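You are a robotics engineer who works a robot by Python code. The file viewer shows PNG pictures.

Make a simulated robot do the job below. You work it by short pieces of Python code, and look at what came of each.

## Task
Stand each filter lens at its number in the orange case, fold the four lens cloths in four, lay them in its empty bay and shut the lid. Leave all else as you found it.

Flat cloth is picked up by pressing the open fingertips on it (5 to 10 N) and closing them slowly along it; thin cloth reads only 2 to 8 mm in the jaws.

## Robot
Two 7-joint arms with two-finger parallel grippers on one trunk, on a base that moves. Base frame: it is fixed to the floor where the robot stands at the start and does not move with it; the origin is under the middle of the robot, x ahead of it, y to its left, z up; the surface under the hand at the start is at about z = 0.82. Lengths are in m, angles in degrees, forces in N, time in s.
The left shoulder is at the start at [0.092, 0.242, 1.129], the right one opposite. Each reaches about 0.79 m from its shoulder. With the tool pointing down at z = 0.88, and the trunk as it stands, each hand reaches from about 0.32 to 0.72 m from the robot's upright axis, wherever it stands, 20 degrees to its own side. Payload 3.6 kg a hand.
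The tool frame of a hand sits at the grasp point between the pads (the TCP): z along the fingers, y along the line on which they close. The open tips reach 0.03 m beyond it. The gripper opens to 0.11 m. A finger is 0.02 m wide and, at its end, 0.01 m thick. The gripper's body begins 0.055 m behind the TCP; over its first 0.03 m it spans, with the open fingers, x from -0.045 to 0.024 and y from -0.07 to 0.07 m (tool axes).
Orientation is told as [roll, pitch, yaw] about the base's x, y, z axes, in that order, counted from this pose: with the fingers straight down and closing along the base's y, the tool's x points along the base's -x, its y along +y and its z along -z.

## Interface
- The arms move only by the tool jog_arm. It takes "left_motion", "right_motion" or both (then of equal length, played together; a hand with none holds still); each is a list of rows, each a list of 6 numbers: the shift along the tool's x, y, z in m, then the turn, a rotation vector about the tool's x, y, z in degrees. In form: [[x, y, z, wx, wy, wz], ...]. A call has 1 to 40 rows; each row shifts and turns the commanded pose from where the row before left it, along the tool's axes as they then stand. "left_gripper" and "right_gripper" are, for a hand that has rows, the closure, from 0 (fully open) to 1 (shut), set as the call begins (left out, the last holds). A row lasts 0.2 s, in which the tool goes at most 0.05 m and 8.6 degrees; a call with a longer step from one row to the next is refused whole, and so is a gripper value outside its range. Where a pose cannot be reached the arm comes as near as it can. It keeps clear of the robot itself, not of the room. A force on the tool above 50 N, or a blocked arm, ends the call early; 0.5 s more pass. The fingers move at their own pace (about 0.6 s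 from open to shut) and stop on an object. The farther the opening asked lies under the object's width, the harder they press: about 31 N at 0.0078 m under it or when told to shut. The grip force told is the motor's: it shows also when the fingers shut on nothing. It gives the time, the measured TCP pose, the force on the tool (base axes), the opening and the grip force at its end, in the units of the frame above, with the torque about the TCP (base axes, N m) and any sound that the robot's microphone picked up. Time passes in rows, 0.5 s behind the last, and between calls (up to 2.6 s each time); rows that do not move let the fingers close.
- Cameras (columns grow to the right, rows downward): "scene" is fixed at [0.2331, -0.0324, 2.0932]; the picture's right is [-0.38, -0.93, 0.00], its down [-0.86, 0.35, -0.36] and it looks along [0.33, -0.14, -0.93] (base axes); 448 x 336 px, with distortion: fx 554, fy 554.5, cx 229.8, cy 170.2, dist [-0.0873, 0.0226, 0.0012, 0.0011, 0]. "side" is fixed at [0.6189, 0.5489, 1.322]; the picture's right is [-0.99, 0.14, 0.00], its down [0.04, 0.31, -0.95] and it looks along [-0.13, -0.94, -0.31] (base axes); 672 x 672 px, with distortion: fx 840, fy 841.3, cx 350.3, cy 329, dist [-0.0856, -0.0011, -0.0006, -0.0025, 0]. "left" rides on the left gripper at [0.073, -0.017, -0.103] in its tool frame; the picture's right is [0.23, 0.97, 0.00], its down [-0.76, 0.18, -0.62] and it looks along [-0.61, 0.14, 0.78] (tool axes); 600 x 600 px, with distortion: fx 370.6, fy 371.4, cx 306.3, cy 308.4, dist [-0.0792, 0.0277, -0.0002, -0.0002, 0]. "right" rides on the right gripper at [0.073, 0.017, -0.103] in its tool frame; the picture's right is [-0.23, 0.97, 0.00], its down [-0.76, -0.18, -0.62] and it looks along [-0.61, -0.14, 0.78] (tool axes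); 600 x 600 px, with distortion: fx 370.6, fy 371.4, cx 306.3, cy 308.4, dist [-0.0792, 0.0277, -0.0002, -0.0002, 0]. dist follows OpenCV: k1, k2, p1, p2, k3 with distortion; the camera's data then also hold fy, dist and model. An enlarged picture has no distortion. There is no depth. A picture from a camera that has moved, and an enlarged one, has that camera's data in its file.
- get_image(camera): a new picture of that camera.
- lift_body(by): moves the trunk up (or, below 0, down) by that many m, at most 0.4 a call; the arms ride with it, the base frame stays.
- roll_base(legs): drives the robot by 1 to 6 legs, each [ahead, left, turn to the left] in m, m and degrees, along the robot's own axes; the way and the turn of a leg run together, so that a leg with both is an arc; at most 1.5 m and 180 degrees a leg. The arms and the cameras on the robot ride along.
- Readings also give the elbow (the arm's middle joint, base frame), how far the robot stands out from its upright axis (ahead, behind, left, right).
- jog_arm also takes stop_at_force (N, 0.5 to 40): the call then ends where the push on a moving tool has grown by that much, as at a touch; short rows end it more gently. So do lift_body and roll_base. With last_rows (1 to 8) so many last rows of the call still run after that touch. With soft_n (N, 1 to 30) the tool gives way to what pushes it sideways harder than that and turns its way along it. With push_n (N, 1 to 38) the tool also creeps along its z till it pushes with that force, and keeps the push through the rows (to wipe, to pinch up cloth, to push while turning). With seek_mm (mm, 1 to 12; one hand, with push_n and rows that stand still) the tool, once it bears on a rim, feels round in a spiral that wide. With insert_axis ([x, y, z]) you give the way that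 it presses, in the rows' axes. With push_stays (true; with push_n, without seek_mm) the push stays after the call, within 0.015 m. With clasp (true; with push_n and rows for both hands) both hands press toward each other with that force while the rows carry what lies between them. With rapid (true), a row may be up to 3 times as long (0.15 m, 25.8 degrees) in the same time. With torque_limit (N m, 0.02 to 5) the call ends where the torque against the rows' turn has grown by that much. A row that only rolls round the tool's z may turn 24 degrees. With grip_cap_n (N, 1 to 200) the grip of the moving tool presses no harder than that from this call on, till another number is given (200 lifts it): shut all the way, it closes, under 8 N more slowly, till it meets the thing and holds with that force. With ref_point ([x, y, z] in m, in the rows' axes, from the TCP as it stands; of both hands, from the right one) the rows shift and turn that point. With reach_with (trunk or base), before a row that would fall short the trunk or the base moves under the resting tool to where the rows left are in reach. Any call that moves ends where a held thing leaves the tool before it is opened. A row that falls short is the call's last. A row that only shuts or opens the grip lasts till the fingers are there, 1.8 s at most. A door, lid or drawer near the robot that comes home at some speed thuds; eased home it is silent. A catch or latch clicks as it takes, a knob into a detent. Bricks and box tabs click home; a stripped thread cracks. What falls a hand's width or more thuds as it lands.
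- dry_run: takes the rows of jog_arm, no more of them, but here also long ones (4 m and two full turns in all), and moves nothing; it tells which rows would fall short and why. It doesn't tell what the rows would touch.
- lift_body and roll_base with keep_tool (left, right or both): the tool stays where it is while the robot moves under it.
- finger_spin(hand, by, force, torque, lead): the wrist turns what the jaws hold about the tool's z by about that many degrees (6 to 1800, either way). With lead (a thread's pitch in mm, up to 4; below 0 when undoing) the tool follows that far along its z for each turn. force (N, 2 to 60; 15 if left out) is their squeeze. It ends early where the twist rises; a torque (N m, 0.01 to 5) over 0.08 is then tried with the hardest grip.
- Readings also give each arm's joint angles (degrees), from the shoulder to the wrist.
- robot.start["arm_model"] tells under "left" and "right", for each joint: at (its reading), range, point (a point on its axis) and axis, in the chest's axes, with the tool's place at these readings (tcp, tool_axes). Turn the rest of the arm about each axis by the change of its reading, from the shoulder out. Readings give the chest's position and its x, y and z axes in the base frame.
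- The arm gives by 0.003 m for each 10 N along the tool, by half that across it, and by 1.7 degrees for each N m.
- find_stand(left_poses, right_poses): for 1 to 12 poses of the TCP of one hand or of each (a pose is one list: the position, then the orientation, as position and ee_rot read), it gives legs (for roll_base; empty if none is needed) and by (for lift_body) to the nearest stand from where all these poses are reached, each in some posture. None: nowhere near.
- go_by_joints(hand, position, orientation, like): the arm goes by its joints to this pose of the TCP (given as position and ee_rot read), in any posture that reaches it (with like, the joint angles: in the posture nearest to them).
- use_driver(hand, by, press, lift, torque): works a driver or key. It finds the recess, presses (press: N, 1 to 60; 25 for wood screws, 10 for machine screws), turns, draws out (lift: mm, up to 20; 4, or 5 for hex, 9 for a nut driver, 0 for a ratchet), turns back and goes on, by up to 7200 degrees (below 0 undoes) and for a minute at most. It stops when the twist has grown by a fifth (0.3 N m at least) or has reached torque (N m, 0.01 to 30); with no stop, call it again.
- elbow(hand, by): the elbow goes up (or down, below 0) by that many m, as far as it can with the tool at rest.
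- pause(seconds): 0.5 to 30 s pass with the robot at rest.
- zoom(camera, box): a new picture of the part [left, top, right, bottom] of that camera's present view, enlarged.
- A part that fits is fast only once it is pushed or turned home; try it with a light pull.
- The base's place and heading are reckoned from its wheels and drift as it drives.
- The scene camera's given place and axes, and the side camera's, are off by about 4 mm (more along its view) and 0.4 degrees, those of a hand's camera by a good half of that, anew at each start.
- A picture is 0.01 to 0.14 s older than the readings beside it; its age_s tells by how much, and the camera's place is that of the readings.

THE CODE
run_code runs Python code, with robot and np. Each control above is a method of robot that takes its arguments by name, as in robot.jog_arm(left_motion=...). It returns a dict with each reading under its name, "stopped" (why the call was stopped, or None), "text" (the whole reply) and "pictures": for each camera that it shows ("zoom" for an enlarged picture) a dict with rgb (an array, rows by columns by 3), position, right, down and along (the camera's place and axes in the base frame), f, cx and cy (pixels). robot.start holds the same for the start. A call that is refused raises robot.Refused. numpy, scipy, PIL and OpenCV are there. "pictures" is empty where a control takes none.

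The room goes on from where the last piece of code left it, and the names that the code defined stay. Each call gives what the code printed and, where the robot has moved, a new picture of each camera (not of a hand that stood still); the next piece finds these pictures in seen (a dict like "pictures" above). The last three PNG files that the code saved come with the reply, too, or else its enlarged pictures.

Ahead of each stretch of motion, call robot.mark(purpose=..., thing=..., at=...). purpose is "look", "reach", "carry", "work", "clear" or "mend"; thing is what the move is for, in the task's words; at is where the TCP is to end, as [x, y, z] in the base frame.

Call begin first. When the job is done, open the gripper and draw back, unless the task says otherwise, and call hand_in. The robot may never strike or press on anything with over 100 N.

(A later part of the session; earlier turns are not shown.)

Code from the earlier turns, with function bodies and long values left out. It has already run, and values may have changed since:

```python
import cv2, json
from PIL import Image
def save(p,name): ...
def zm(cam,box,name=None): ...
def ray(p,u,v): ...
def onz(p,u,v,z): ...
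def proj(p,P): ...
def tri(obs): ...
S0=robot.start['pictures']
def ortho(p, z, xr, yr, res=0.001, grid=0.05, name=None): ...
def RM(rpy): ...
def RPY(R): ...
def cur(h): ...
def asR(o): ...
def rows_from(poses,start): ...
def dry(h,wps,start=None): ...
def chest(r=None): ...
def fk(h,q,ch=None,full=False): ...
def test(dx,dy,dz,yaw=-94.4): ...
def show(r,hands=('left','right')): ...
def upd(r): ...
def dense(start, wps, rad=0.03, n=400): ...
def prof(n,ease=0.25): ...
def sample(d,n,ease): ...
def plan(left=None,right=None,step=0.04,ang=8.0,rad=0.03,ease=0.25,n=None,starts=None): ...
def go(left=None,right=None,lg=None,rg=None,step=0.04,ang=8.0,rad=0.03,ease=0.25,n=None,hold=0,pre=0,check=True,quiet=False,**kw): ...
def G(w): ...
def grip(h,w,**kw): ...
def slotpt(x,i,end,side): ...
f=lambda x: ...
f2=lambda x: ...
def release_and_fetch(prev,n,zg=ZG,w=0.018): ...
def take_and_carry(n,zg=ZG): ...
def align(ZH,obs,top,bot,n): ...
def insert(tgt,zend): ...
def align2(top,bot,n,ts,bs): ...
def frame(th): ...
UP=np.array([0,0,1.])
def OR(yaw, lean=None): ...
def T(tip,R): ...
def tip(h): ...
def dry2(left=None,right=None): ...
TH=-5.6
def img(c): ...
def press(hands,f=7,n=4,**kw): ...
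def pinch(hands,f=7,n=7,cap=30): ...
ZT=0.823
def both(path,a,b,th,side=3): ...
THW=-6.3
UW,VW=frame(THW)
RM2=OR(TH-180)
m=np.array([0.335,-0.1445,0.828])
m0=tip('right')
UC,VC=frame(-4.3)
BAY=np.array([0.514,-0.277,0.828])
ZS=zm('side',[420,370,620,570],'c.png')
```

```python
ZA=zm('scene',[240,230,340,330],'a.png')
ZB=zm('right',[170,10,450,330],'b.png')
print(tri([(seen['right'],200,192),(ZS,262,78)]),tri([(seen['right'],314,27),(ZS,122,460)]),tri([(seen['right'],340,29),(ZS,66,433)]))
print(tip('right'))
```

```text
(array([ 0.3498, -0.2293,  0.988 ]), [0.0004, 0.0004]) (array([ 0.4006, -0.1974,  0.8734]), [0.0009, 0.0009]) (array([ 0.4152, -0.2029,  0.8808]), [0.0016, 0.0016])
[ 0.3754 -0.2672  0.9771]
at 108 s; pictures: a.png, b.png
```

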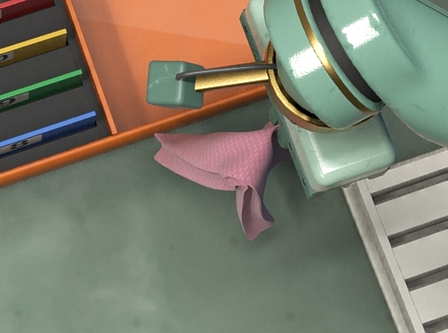

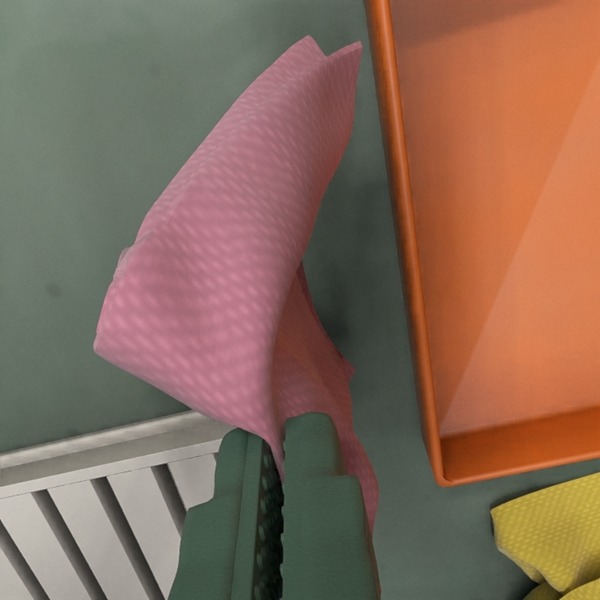

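```python
RB=OR(-94.3)
def bp(f,z,s=0): return np.array([*(BAY+UC*f+VC*s)[:2],z])
r=go(right=[T(bp(-0.11,0.948),RB),T(bp(-0.05,0.922),RB),T(bp(-0.005,0.90),RB)],step=0.018,ease=0.2)
ZS=zm('side',[270,390,470,590],'c.png')
```

```text
t=110.8 stopped=None
 right p=[ 0.5091 -0.2755  0.9299] rot=[  0.   -0.3 -94. ] F=[-0.2 -0.2 -0.1] w=0.0035 gf=8.7 q=[  97.    51.7  -84.4   80.7 -129.9  111.9  -93.6]
  right joints allow a turn about the tool's z of: [280.0, -80.0]
at 111 s; pictures: scene, right, side, c.png
```

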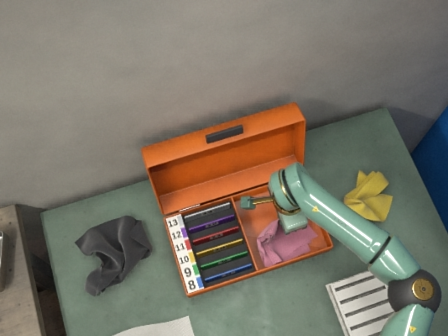

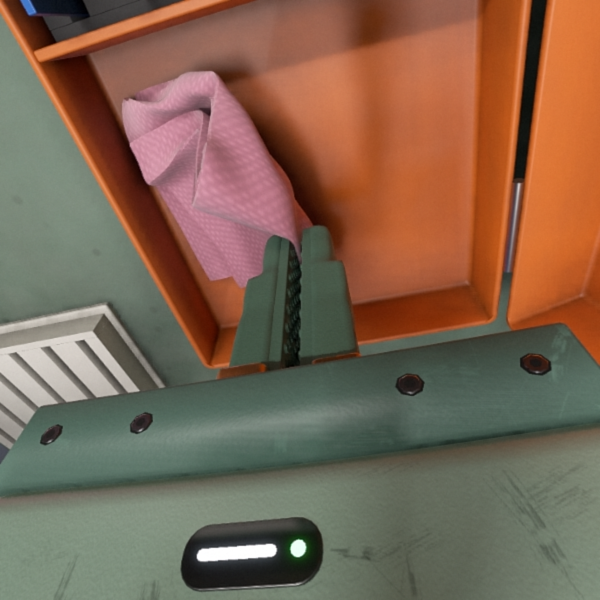

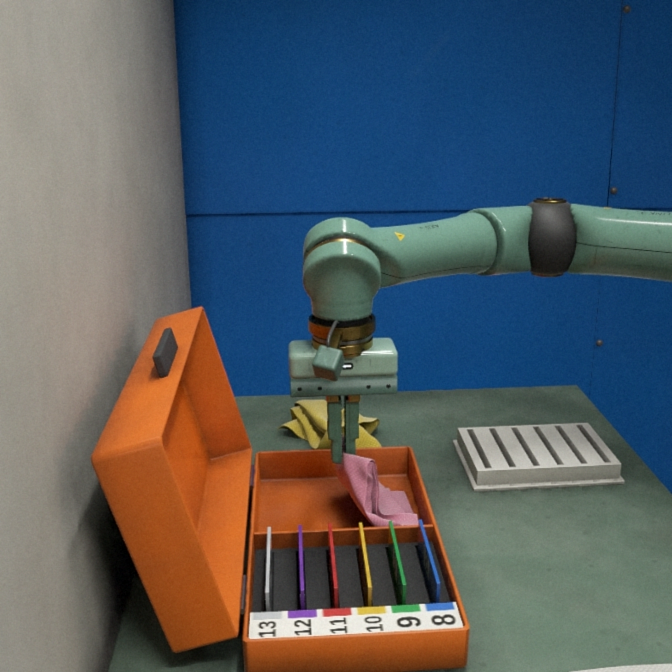

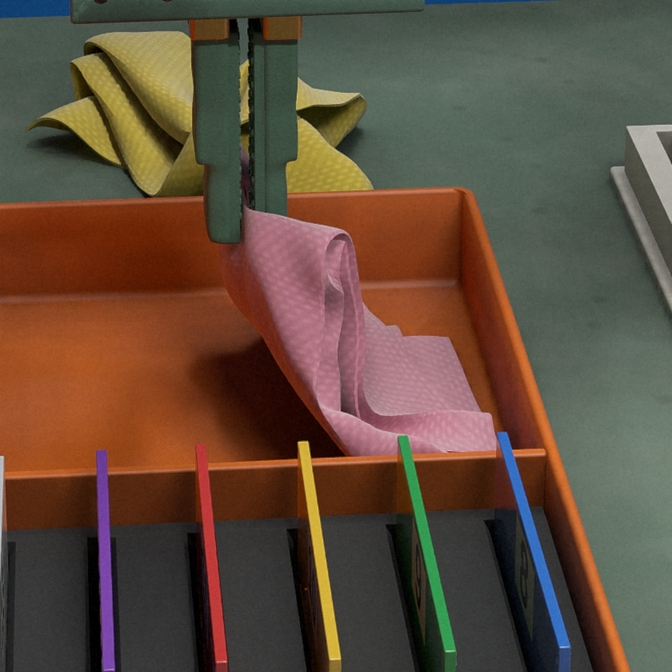

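```python
print(tri([(S0['side'],202,307),(S0['scene'],304,121)]),tri([(S0['side'],162,442),(S0['scene'],147,167)]))
r=go(right=[T(bp(0.028,0.872),OR(-94.3-15,UC[:2]*6)),T(bp(0.052,0.846),OR(-94.3-22,UC[:2]*8))],step=0.014,ang=5)
ZS=zm('side',[240,400,440,600],'c.png')
ZB=zm('right',[100,10,450,360],'b.png')
```

```text
(array([ 0.6517, -0.3706,  1.0508]), [0.0045, 0.0045]) (array([ 0.6764, -0.0319,  1.048 ]), [0.0013, 0.0013])
t=113.5 stopped=None
 right p=[ 0.5697 -0.2819  0.8762] rot=[  -7.6   -2.8 -116.2] F=[0.5 0.2 0.2] w=0.0035 gf=9.0 q=[  94.2   30.5  -86.9   38.1 -128.6  113.   -93. ]
  right joints allow a turn about the tool's z of: [270.0, -80.0]
at 114 s; pictures: scene, right, side, c.png, b.png
```

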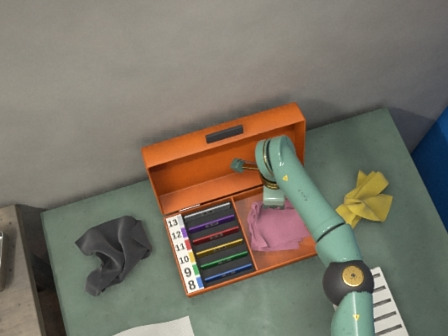

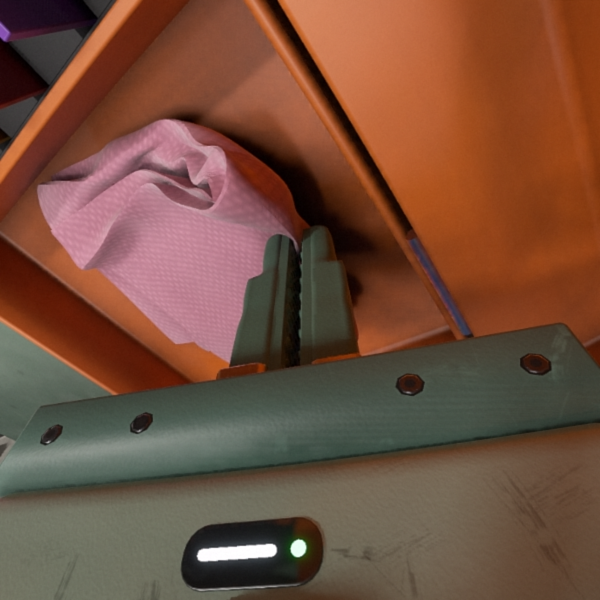

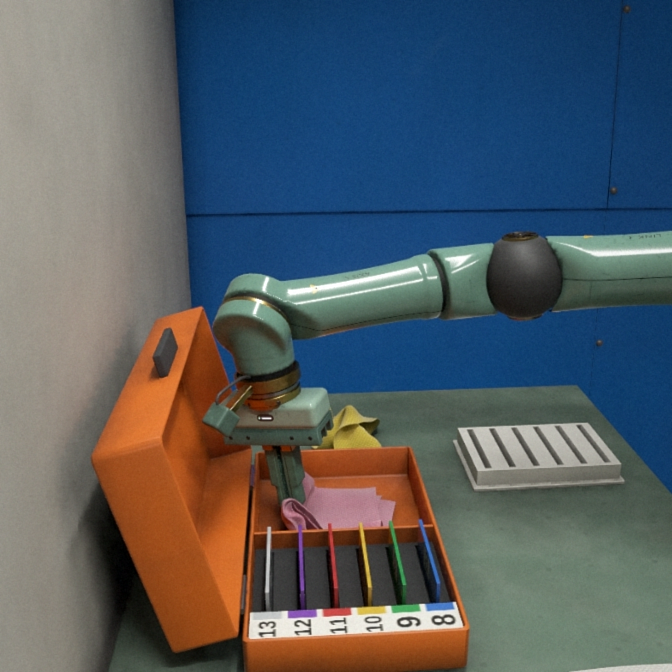

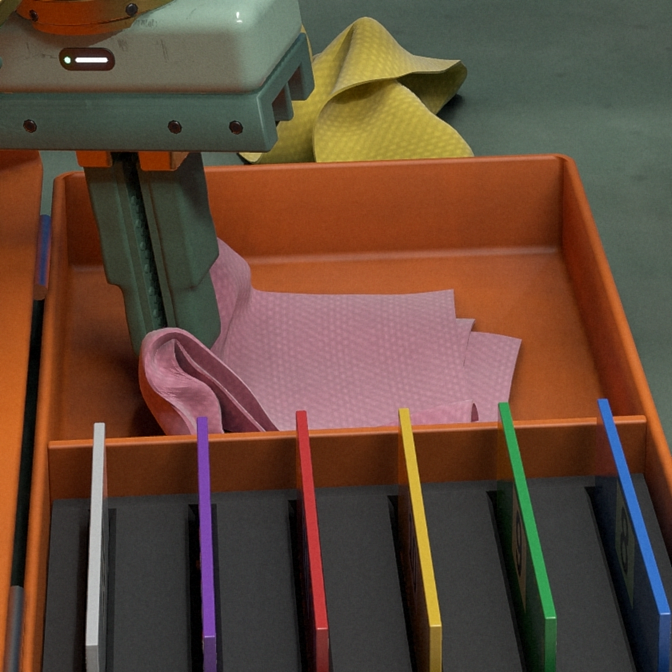

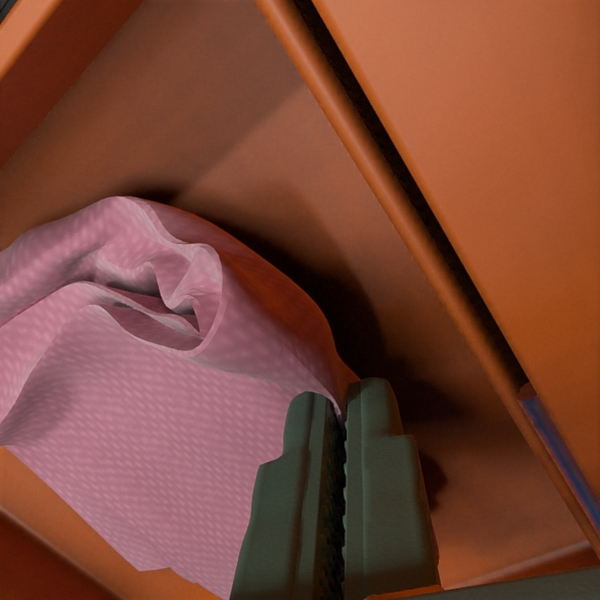

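```python
RE=OR(-94.3-22,UC[:2]*7+VC[:2]*8)
r=go(right=[T(bp(0.058,0.839,0.002),RE)],step=0.01,ang=5)
robot.mark(purpose='clear',thing='pink lens cloth',at=list(bp(0.04,0.93)))
r=go(right=[T(bp(0.058,0.862,0.004),RE),T(bp(0.035,0.905,0.0),OR(-94.3-10))],rg=G(0.022),pre=2,step=0.02,ang=5)
ZS=zm('side',[240,400,440,600],'c.png')
ortho(img('right'),0.832,(0.40,0.64),(-0.39,-0.15),res=0.0004,name='b.png');
```

```text
t=114.6 stopped=None
 right p=[ 0.5765 -0.2758  0.8685] rot=[  -3.3   -9.9 -116.1] F=[ 0.1 -0.5  0.3] w=0.0035 gf=8.8 q=[  94.5   27.6  -90.4   38.8 -133.2  111.5  -88.2]
  right joints allow a turn about the tool's z of: [270.0, -80.0]
t=121.5 stopped=None
 right p=[ 0.549  -0.2794  0.9348] rot=[   0.    -0.3 -104. ] F=[0.1 0.  0.1] w=0.0223 gf=0.1 q=[  97.7   44.1  -83.6   65.9 -131.3  113.   -91.4]
  right joints allow a turn about the tool's z of: [280.0, -80.0]
at 122 s; pictures: scene, right, side, c.png, b.png
```

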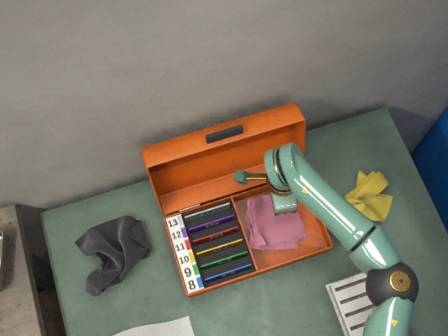

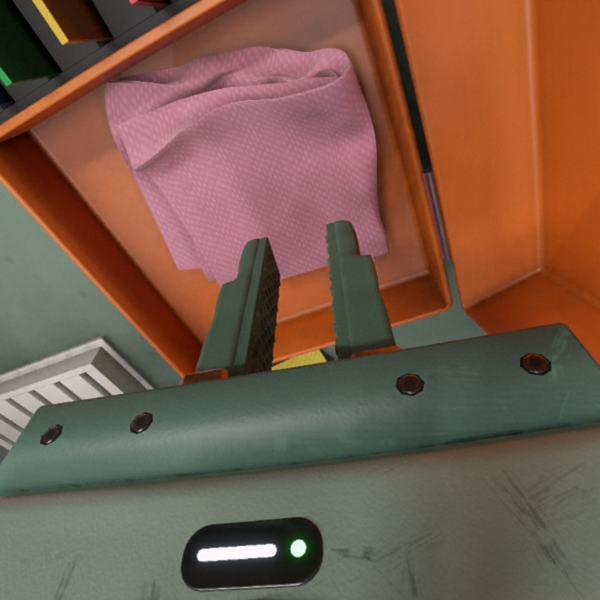

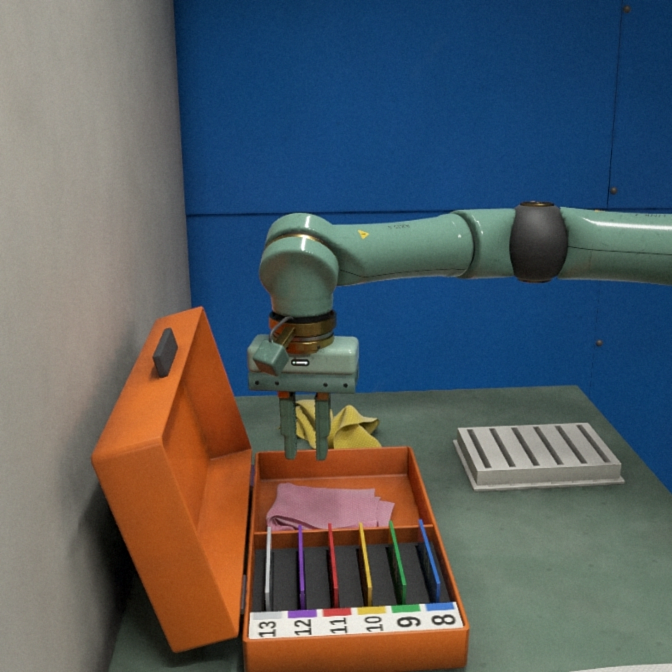

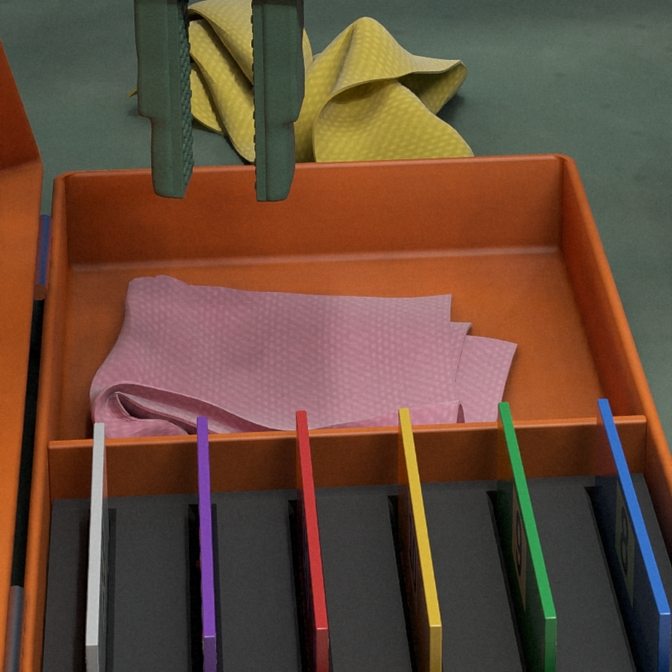

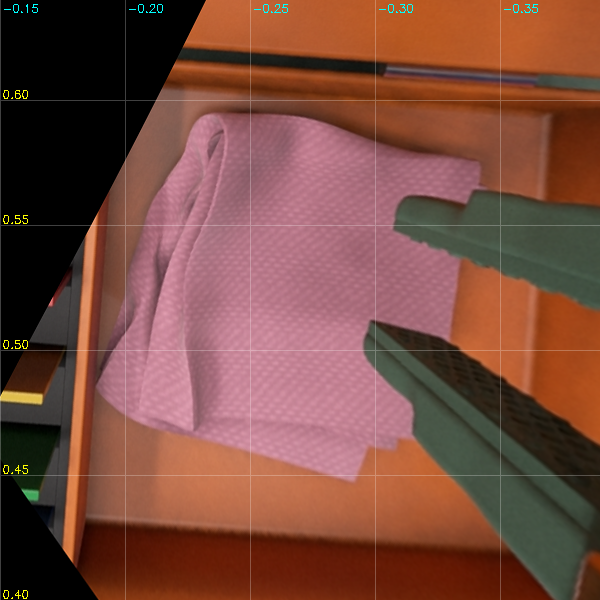

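```python
aw=np.array([0.3005,0.245,ZT]);bw=np.array([0.2785,0.030,ZT])
RLw=OR(THW+90,VW[:2]*3);RRw=OR(THW-90,-VW[:2]*3)
robot.mark(purpose='reach',thing='white lens cloth',at=list(bw+UP*0.03))
r=go(left=[T(aw+UP*0.02,RLw)],right=[T(np.array([0.44,-0.22,0.925]),OR(-98)),T(bw+np.array([0.01,-0.03,0.08]),RRw),T(bw+UP*0.02,RRw)],lg=G(0.032),rg=G(0.032),rad=0.04)
ortho(img('left'),ZT,(0.1,0.5),(0.1,0.35),res=0.0006,name='a.png');ortho(img('right'),ZT,(0.1,0.5),(-0.1,0.15),res=0.0006,name='b.png');
```

```text
t=124.9 stopped=None
 left p=[0.3003 0.2466 0.8725] rot=[-0.3  3.  84. ] F=[-0.1  0.   0.1] w=0.0316 gf=0.0 q=[  98.7   48.8 -101.7  133.9 -129.    93.7  -38. ]
 right p=[0.2792 0.0303 0.8746] rot=[ -0.2   3.2 -96.3] F=[ 0.  -0.3  0. ] w=0.0325 gf=0.1 q=[  81.6   25.   -84.6  127.8 -146.4  117.2  -22.2]
  left joints allow a turn about the tool's z of: [150.0, -240.0]
  right joints allow a turn about the tool's z of: [210.0, -180.0]
at 125 s; pictures: scene, right, left, side, a.png, b.png
```

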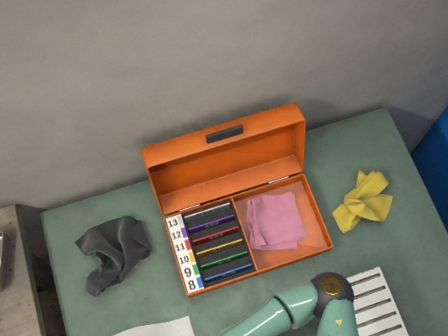

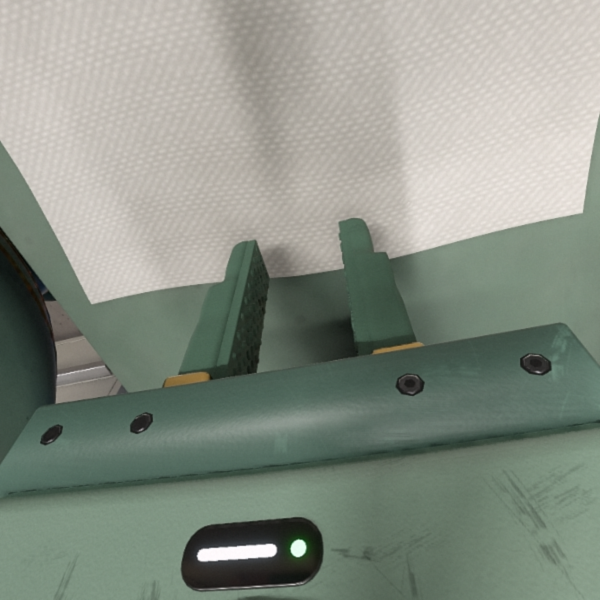

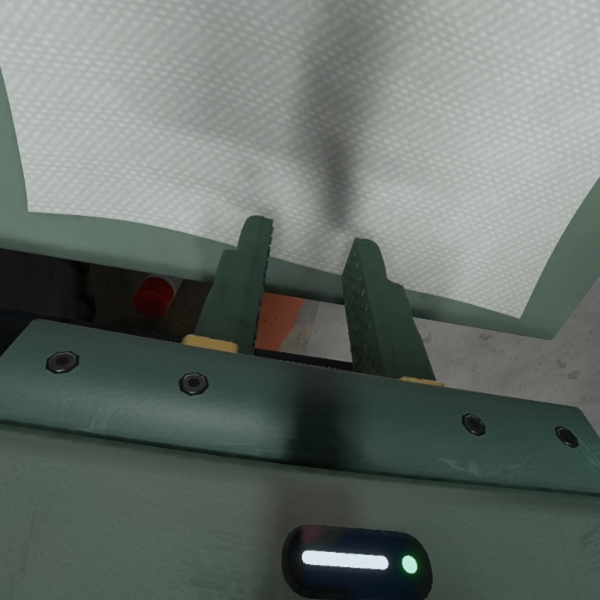

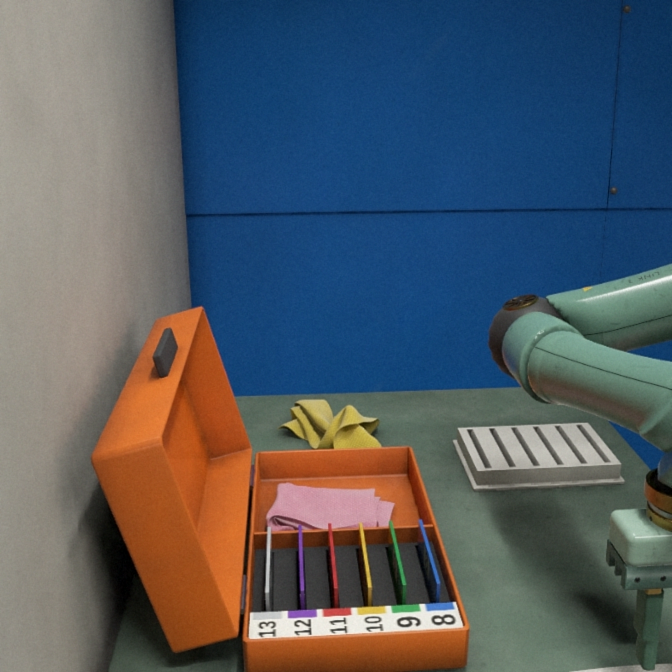

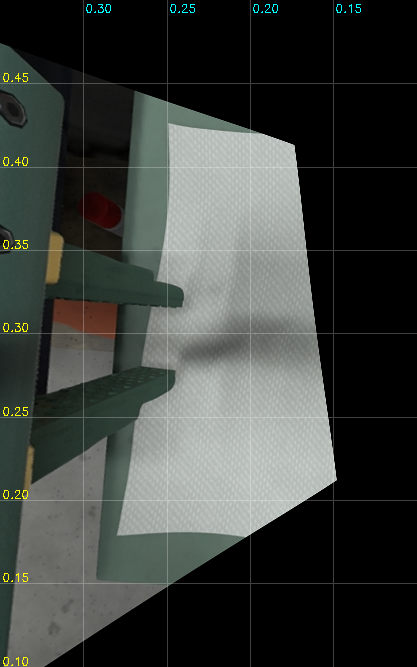

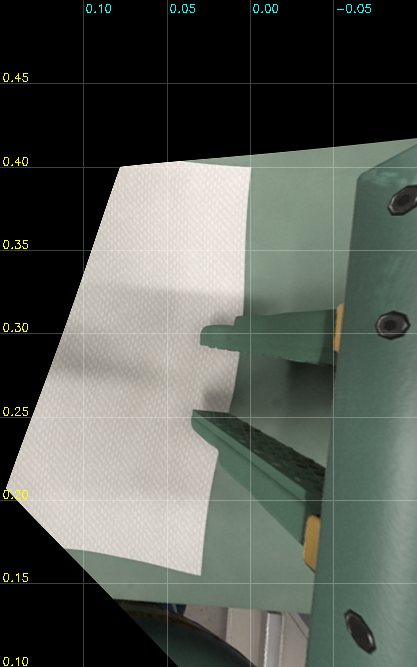

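```python
r=go(left=[T([0.3003,0.246,0.8245],RLw)],right=[T([0.280,0.027,0.827],RRw)],step=0.012)
robot.mark(purpose='work',thing='white lens cloth',at=list(bw+UP*0.03))
r=press(['left','right'],n=5)
if min(r['left_ft_force'][2],r['right_ft_force'][2])<4.5: r=press(['left','right'],n=3)
r=pinch(['left','right'])
```

```text
t=125.8 stopped=None
 left p=[0.3013 0.248  0.8542] rot=[ 0.2  2.9 83.5] F=[0.2 0.3 0.3] w=0.0316 gf=0.1 q=[  96.5   48.4 -103.2  132.3 -130.7   92.   -38.5]
 right p=[0.2795 0.0256 0.8572] rot=[  0.2   3.1 -96.3] F=[-0.1 -0.3  0.3] w=0.0325 gf=0.1 q=[  79.9   26.1  -86.5  127.7 -148.5  115.2  -22. ]
  left joints allow a turn about the tool's z of: [150.0, -240.0]
  right joints allow a turn about the tool's z of: [210.0, -180.0]
t=127.0 stopped=None
 left p=[0.3007 0.2474 0.8509] rot=[ 0.   2.8 83.5] F=[0.6 0.1 7.7] w=0.0316 gf=0.1 q=[  96.    48.2 -103.5  132.2 -131.4   91.7  -38.2]
 right p=[0.2793 0.0255 0.8521] rot=[  0.2   3.1 -96.3] F=[-0.4 -0.2  6.9] w=0.0325 gf=0.0 q=[  79.5   26.1  -87.   127.2 -148.9  114.5  -22.1]
  left_mean force: [0.58, 0.32, 3.96]
  right_mean force: [0.06, -0.3, 3.84]
  left joints allow a turn about the tool's z of: [150.0, -240.0]
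  right joints allow a turn about the tool's z of: [200.0, -180.0]
t=133.4 stopped=None
 left p=[0.3007 0.2473 0.8509] rot=[-0.2  2.7 83.5] F=[ 1.3 -0.1  6.3] w=0.0029 gf=4.6 q=[  96.1   48.1 -103.5  132.4 -131.8   91.9  -38. ]
 right p=[0.2792 0.0259 0.8521] rot=[  0.3   3.  -96.3] F=[-0.8 -1.   6.5] w=0.0029 gf=4.3 q=[  79.6   26.   -87.1  127.2 -149.   114.6  -21.9]
  left_mean force: [1.22, -0.14, 7.03]
  right_mean force: [-0.73, -0.57, 7.05]
  left joints allow a turn about the tool's z of: [150.0, -240.0]
  right joints allow a turn about the tool's z of: [200.0, -180.0]
at 133 s; pictures: scene, right, left, side
```

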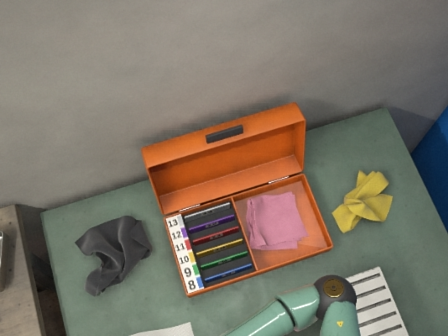

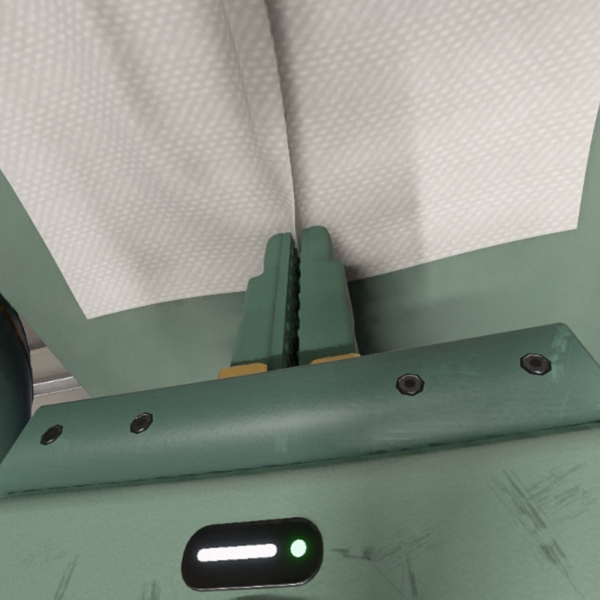

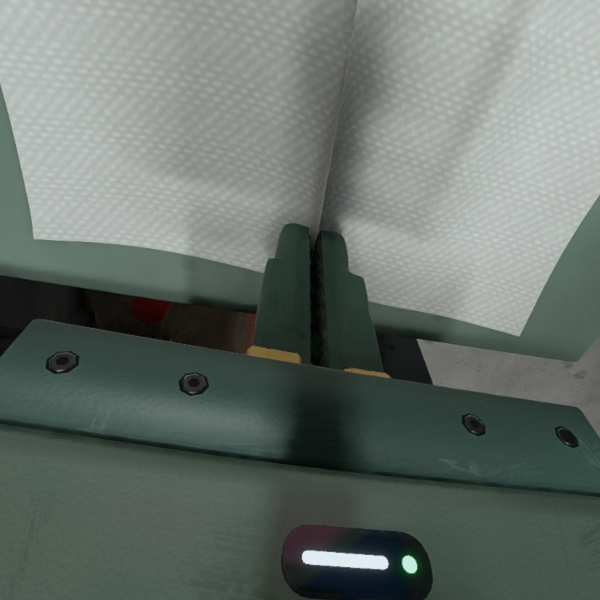

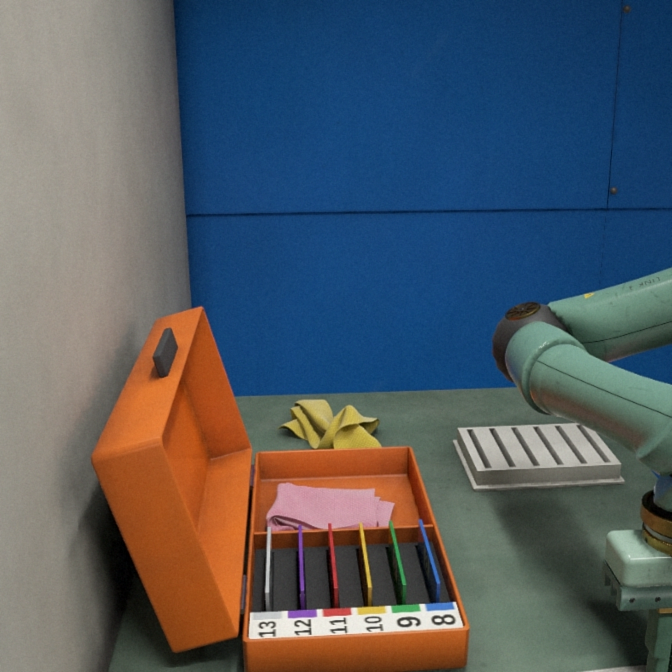

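```python
a0=tip('left')-VW*0.0005;b0=tip('right')+VW*0.0005
Lp,Rp=both([(-0.003,0.05,7),(-0.02,0.124,16)],a0,b0,THW)
r=go(left=Lp,right=Rp,step=0.022)
ZS=zm('side',[500,470,672,672],'c.png')
```

```text
t=135.8 stopped=None
 left p=[0.2894 0.2485 0.9709] rot=[16.3  3.3 84. ] F=[0.4 0.  0. ] w=0.0026 gf=3.6 q=[ 109.5   46.8  -93.8  125.8 -103.5  109.9  -53.5]
 right p=[0.2682 0.0271 0.9712] rot=[-16.4   3.  -97. ] F=[0.2 0.  0. ] w=0.0026 gf=3.8 q=[  87.8   24.4  -70.8  122.3 -122.7  126.1  -28.8]
  left joints allow a turn about the tool's z of: [120.0, -250.0]
  right joints allow a turn about the tool's z of: [220.0, -150.0]
at 136 s; pictures: scene, right, left, side, c.png
```

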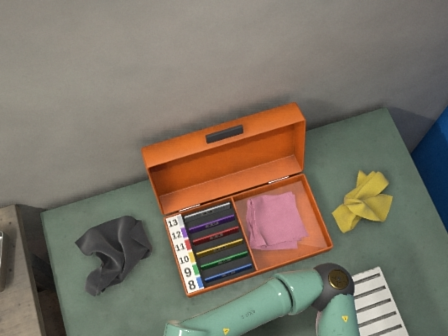

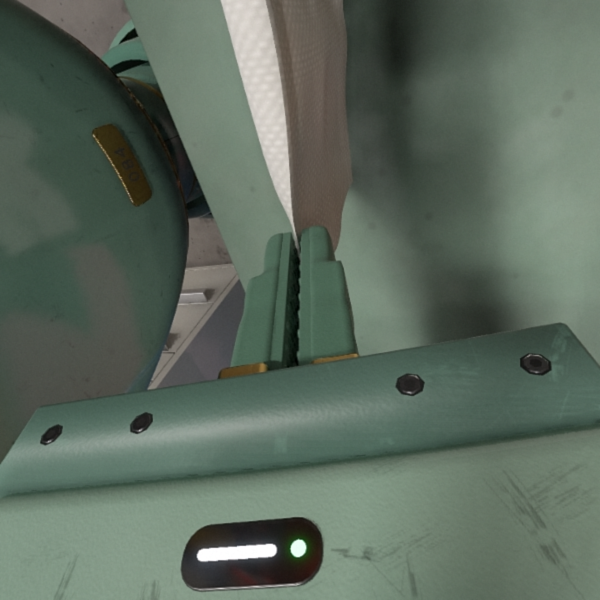

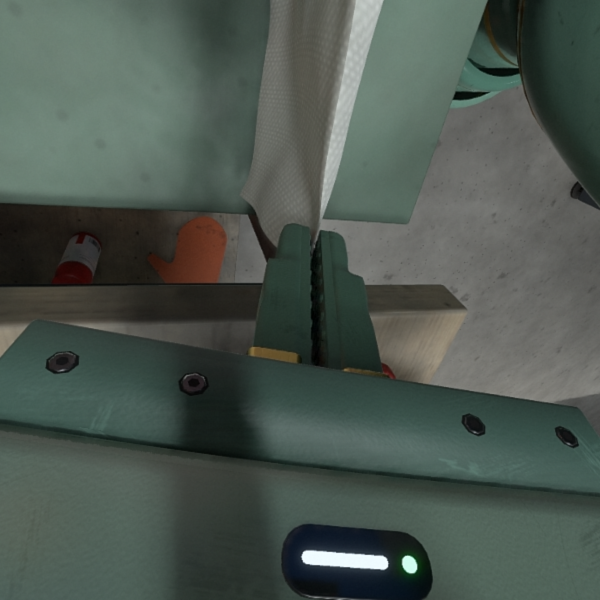

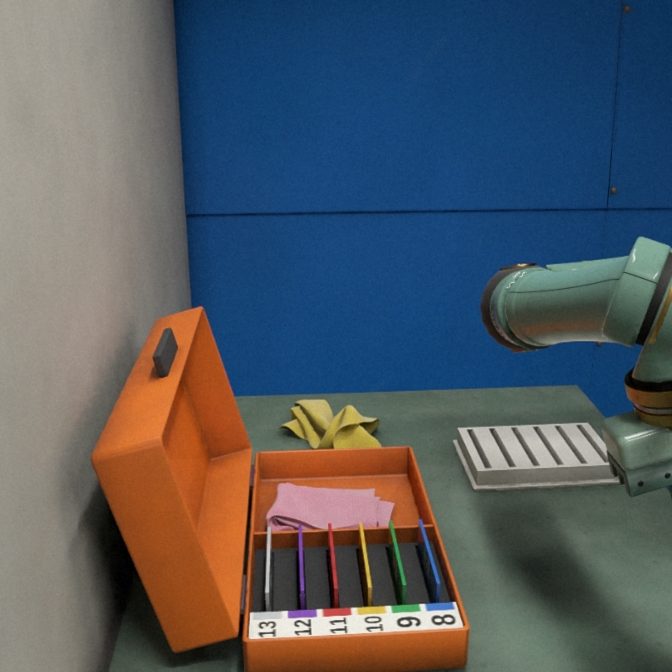

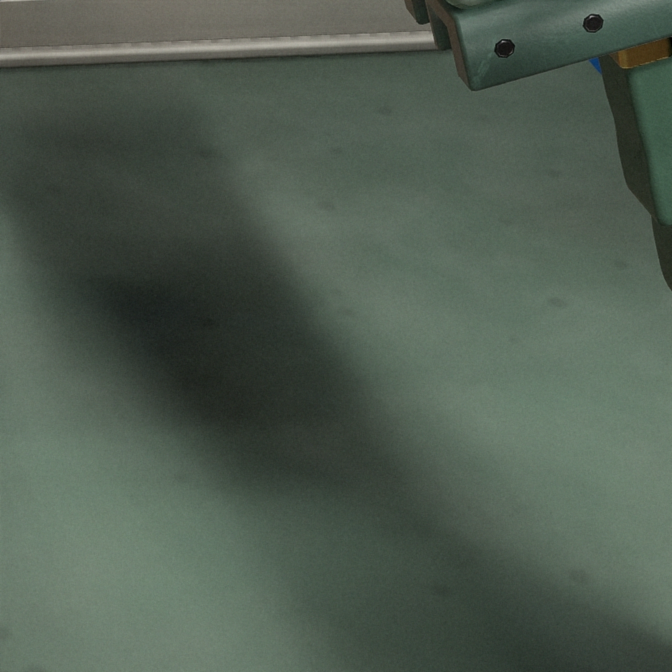

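```python
a=a0-UW*0.02;b=b0-UW*0.02
def lay(a,b,th,drift=0.0,path=((0.03,0.103,17),(0.07,0.085,18),(0.10,0.058,16),(0.128,0.03,13),(0.146,0.010,11))):
    U,V=frame(th);F=path[-1][0]
    Lp=[T(a+U*f+UP*h+V*drift*f/F,OR(th+90,V[:2]*3+U[:2]*l)) for f,h,l in path]
    Rp=[T(b+U*f+UP*h+V*drift*f/F,OR(th-90,-V[:2]*3+U[:2]*l)) for f,h,l in path]
    return go(left=Lp,right=Rp,step=0.02,ease=0.15)
r=lay(a,b,THW,0.008)
robot.mark(purpose='clear',thing='white lens cloth',at=list(cur('right')[0]+UP*0.06))
Lp,Rp=both([(0.146,0.03,11),(0.135,0.07,6)],a+VW*0.008,b+VW*0.008,THW)
r=go(left=Lp,right=Rp,lg=G(0.032),rg=G(0.032),pre=2,step=0.02)
ortho(img('left'),ZT,(0.2,0.55),(-0.05,0.35),res=0.0006,name='a.png');ortho(img('right'),ZT,(0.2,0.55),(-0.05,0.35),res=0.0006,name='b.png');
ZL=zm('left',[150,0,480,330],'c.png')
```

```text
t=139.8 stopped=None
 left p=[0.4331 0.2414 0.8605] rot=[11.   2.8 84.2] F=[ 0.  -0.1  0.2] w=0.0026 gf=3.9 q=[  99.3   33.9 -101.4   92.5 -112.1   98.4  -69.1]
 right p=[0.4114 0.0206 0.8617] rot=[-10.8   3.1 -96.3] F=[ 0.2 -0.4  0.3] w=0.0026 gf=4.9 q=[  84.9   22.1  -82.    92.2 -130.8  112.1  -51.3]
  left joints allow a turn about the tool's z of: [100.0, -270.0]
  right joints allow a turn about the tool's z of: [240.0, -130.0]
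t=141.7 stopped=None
 left p=[0.4185 0.2419 0.9204] rot=[ 5.7  3.1 83.9] F=[ 0.3 -0.2  0.2] w=0.0316 gf=0.0 q=[ 105.7   38.7  -98.8  103.2 -112.9  100.7  -64. ]
 right p=[0.3975 0.0211 0.9214] rot=[ -6.    2.7 -96.6] F=[ 0.2 -0.1 -0.1] w=0.0316 gf=0.0 q=[  91.4   23.9  -80.7  101.3 -130.8  116.5  -45.6]
  left joints allow a turn about the tool's z of: [110.0, -260.0]
  right joints allow a turn about the tool's z of: [240.0, -130.0]
at 142 s; pictures: scene, right, left, side, a.png, b.png, c.png
```

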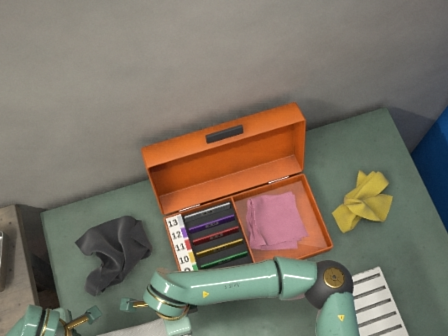

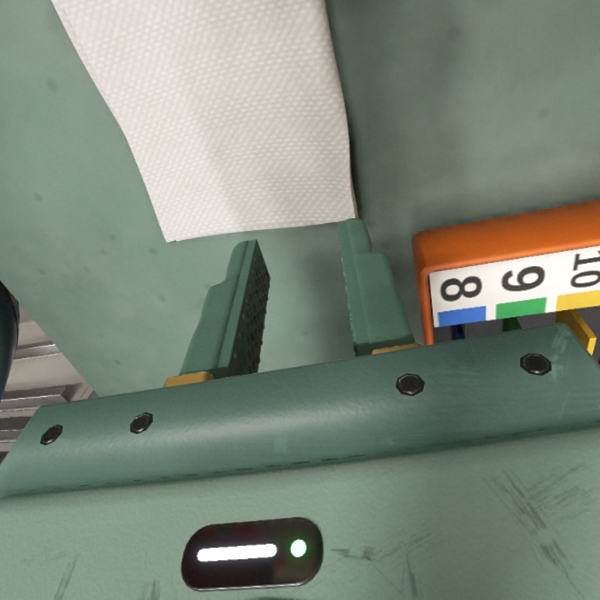

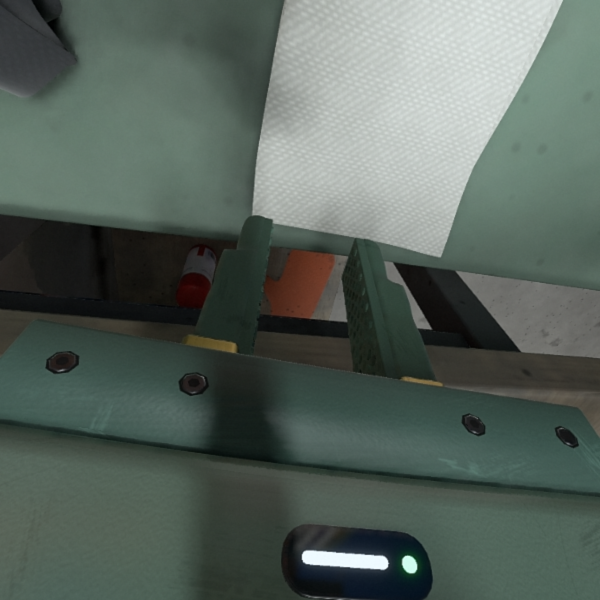

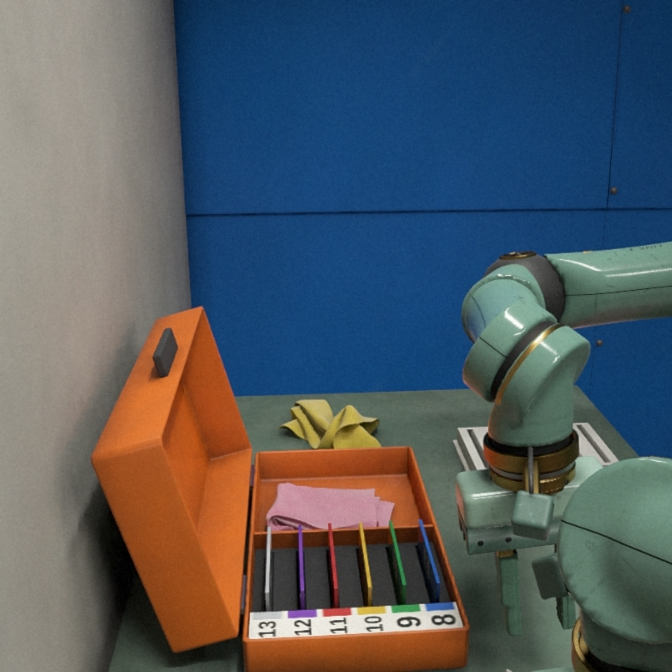

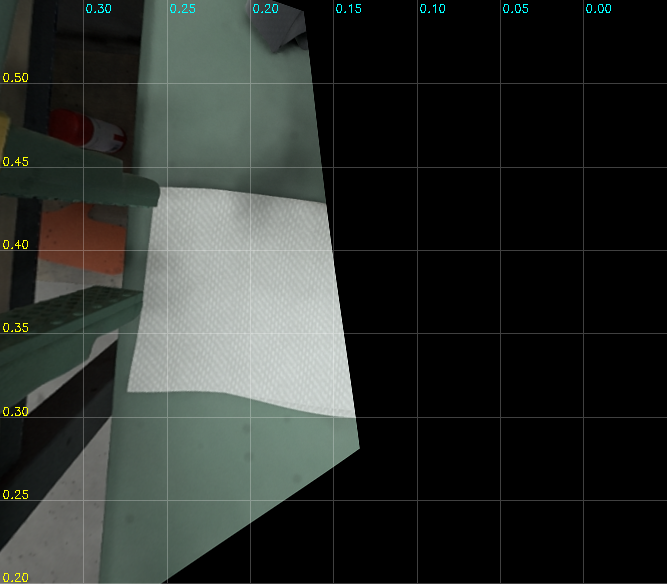

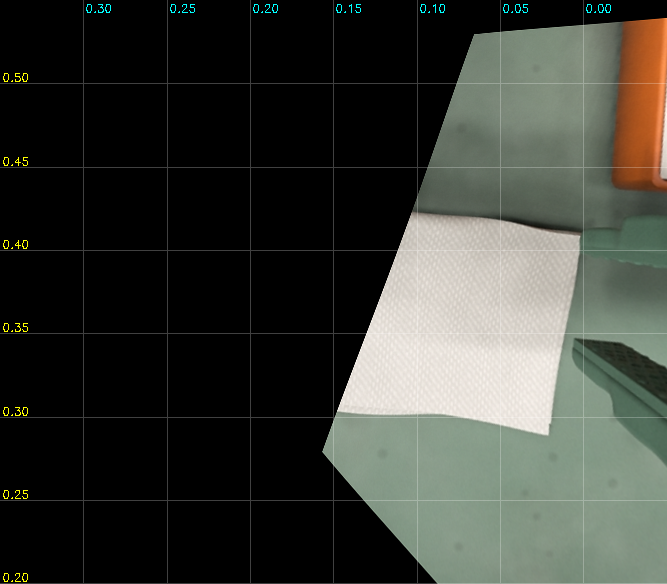

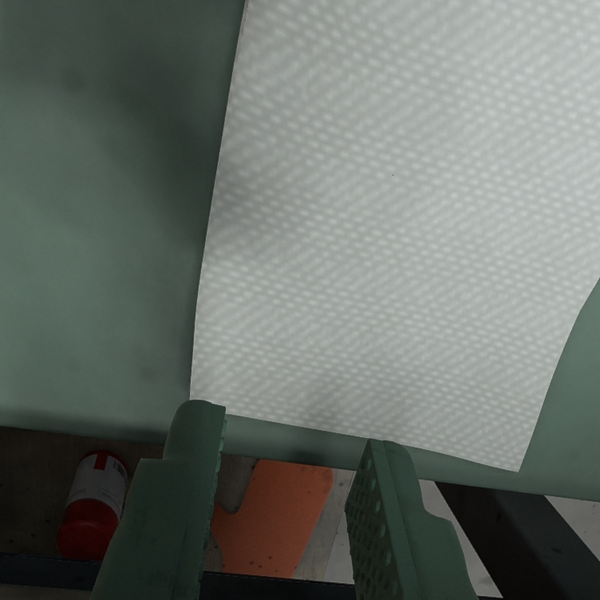

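```python
def big(z,name,k=2):
    Image.fromarray(cv2.resize(z['rgb'],None,fx=k,fy=k,interpolation=cv2.INTER_CUBIC)).save(name)
ZD=zm('scene',[65,208,165,302]);big(ZD,'a.png')
ZY=zm('scene',[320,160,405,240]);big(ZY,'b.png')
ZYS=zm('side',[275,380,387,470],'c.png')
print(ZD['rgb'].shape,ZY['rgb'].shape)
```

```text
(333, 448, 3) (333, 448, 3)
at 142 s; pictures: a.png, b.png, c.png
```

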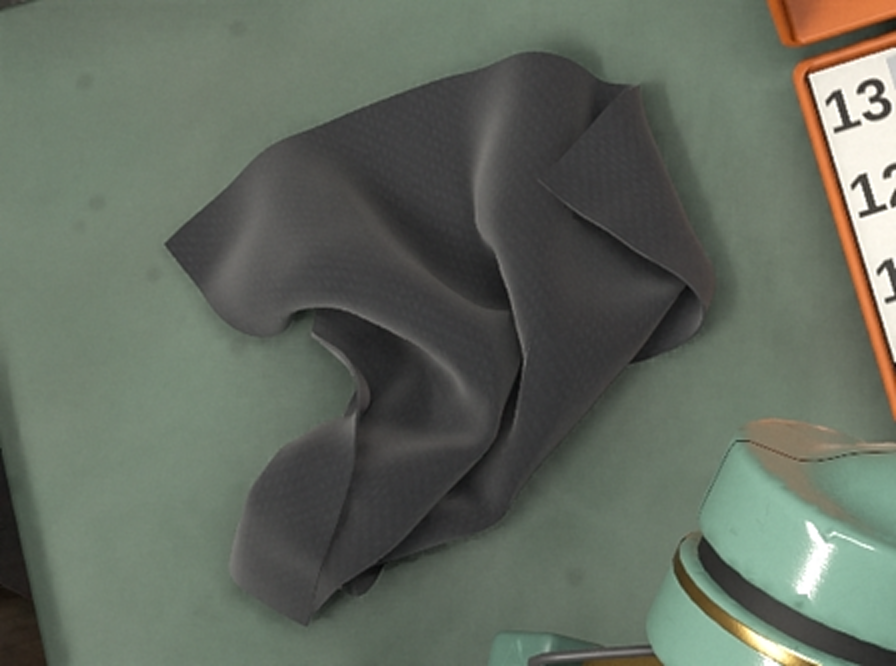

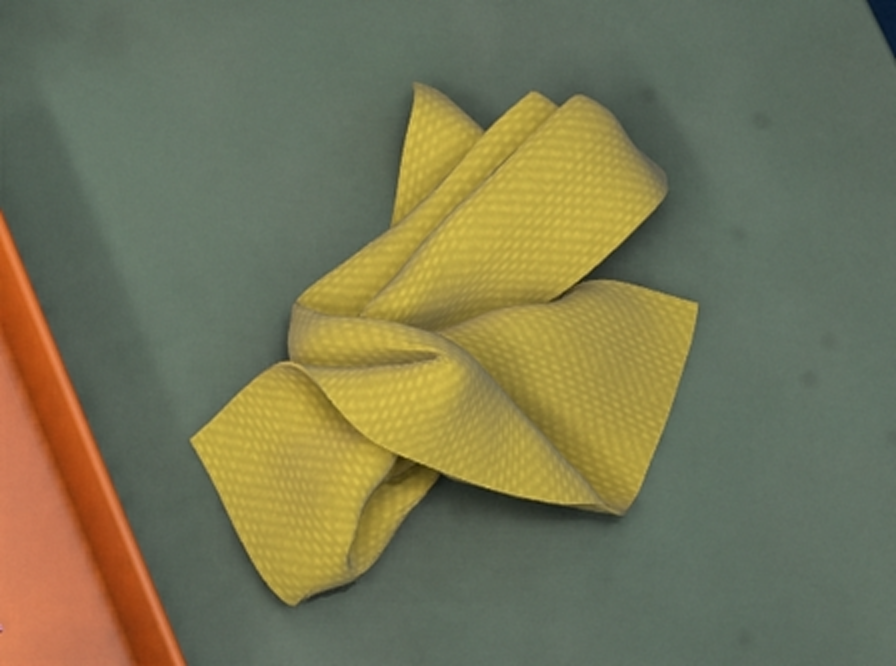

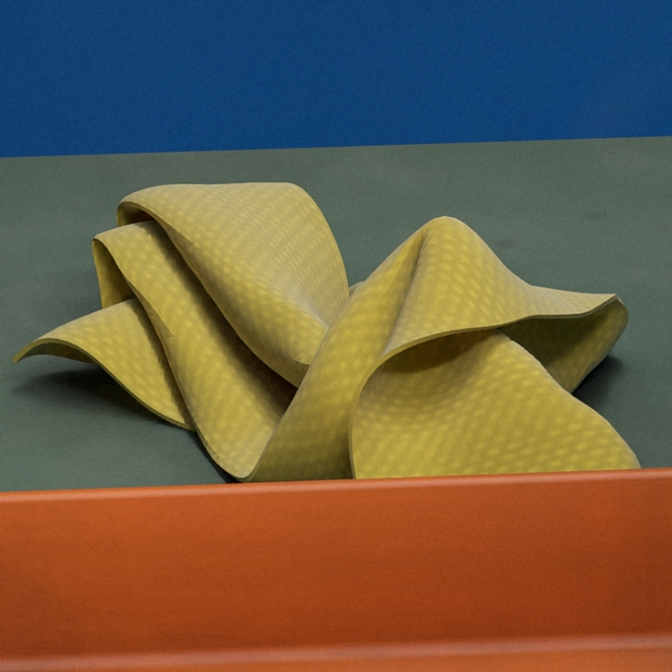

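```python
m=np.array([0.3615,0.1395,ZT])
robot.mark(purpose='reach',thing='white lens cloth',at=list(m+UP*0.03))
RM2=OR(-6.1-180)
r=go(left=[T([0.47,0.30,0.93],OR(50)),T([0.53,0.28,0.95],OR(-15))],
     right=[T([0.375,0.05,0.895],OR(-140)),T(m+UP*0.055,OR(-178)),T(m+UP*0.025,RM2)],rg=G(0.032))
ortho(img('right'),ZT,(0.22,0.5),(-0.05,0.35),res=0.0006,name='b.png');
```

```text
Traceback (most recent call last):
  File "code51", line 5, in <module>
    r=go(left=[T([0.47,0.30,0.93],OR(50)),T([0.53,0.28,0.95],OR(-15))],
  File "code10", line 45, in go
    if 'every row is in reach' not in t: raise RuntimeError(t)
                                         ^^^^^^^^^^^^^^^^^^^^^
RuntimeError: left hand would fall short: row 15, 16 (row 15: joint 7 at its end (1 is at the shoulder); short by 0.004 m and 4.0 degrees; another posture of the arm reaches the last pose; with reach_with the robot looks for a place from which the rows are in reach)
at 142 s; pictures: scene, side
```

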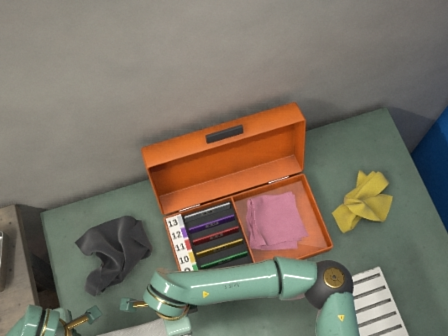

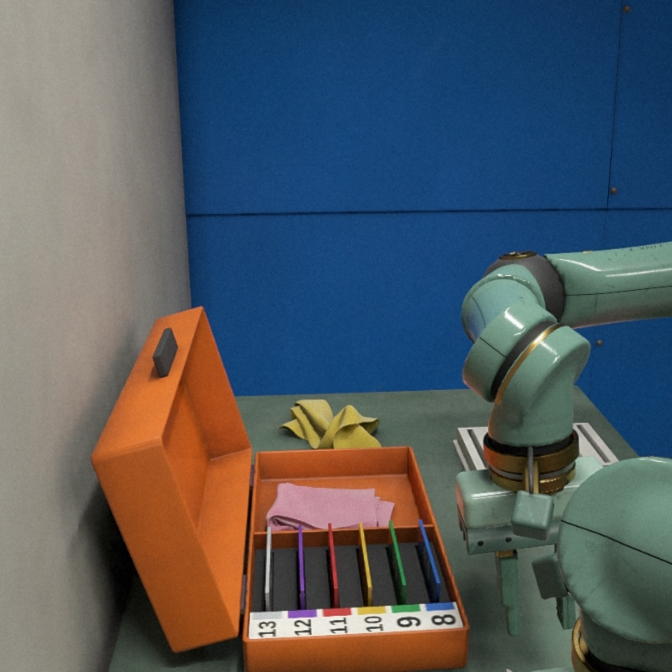

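```python
r=go(left=[T([0.40,0.33,0.92],OR(84)),T([0.38,0.36,0.93],OR(84))],
     right=[T([0.375,0.05,0.895],OR(-140)),T(m+UP*0.055,OR(-178)),T(m+UP*0.025,RM2)],rg=G(0.032))
ortho(img('right'),ZT,(0.22,0.5),(-0.05,0.35),res=0.0006,name='b.png');
```

```text
t=145.0 stopped=None
 left p=[0.3805 0.3603 0.9604] rot=[ 0.3  0.1 83.7] F=[0.3 0.1 0.3] w=0.0316 gf=0.1 q=[ 115.1   61.3 -102.3  118.2 -117.3  105.1  -73.6]
 right p=[0.3615 0.1399 0.8786] rot=[ -0.3  -0.2 173.8] F=[ 0.  -0.1  0.4] w=0.0316 gf=0.0 q=[  86.9    3.   -85.2   93.3 -142.8  115.7   56.8]
  left joints allow a turn about the tool's z of: [100.0, -270.0]
  right joints allow a turn about the tool's z of: [130.0, -240.0]
at 145 s; pictures: scene, right, left, side, b.png
```

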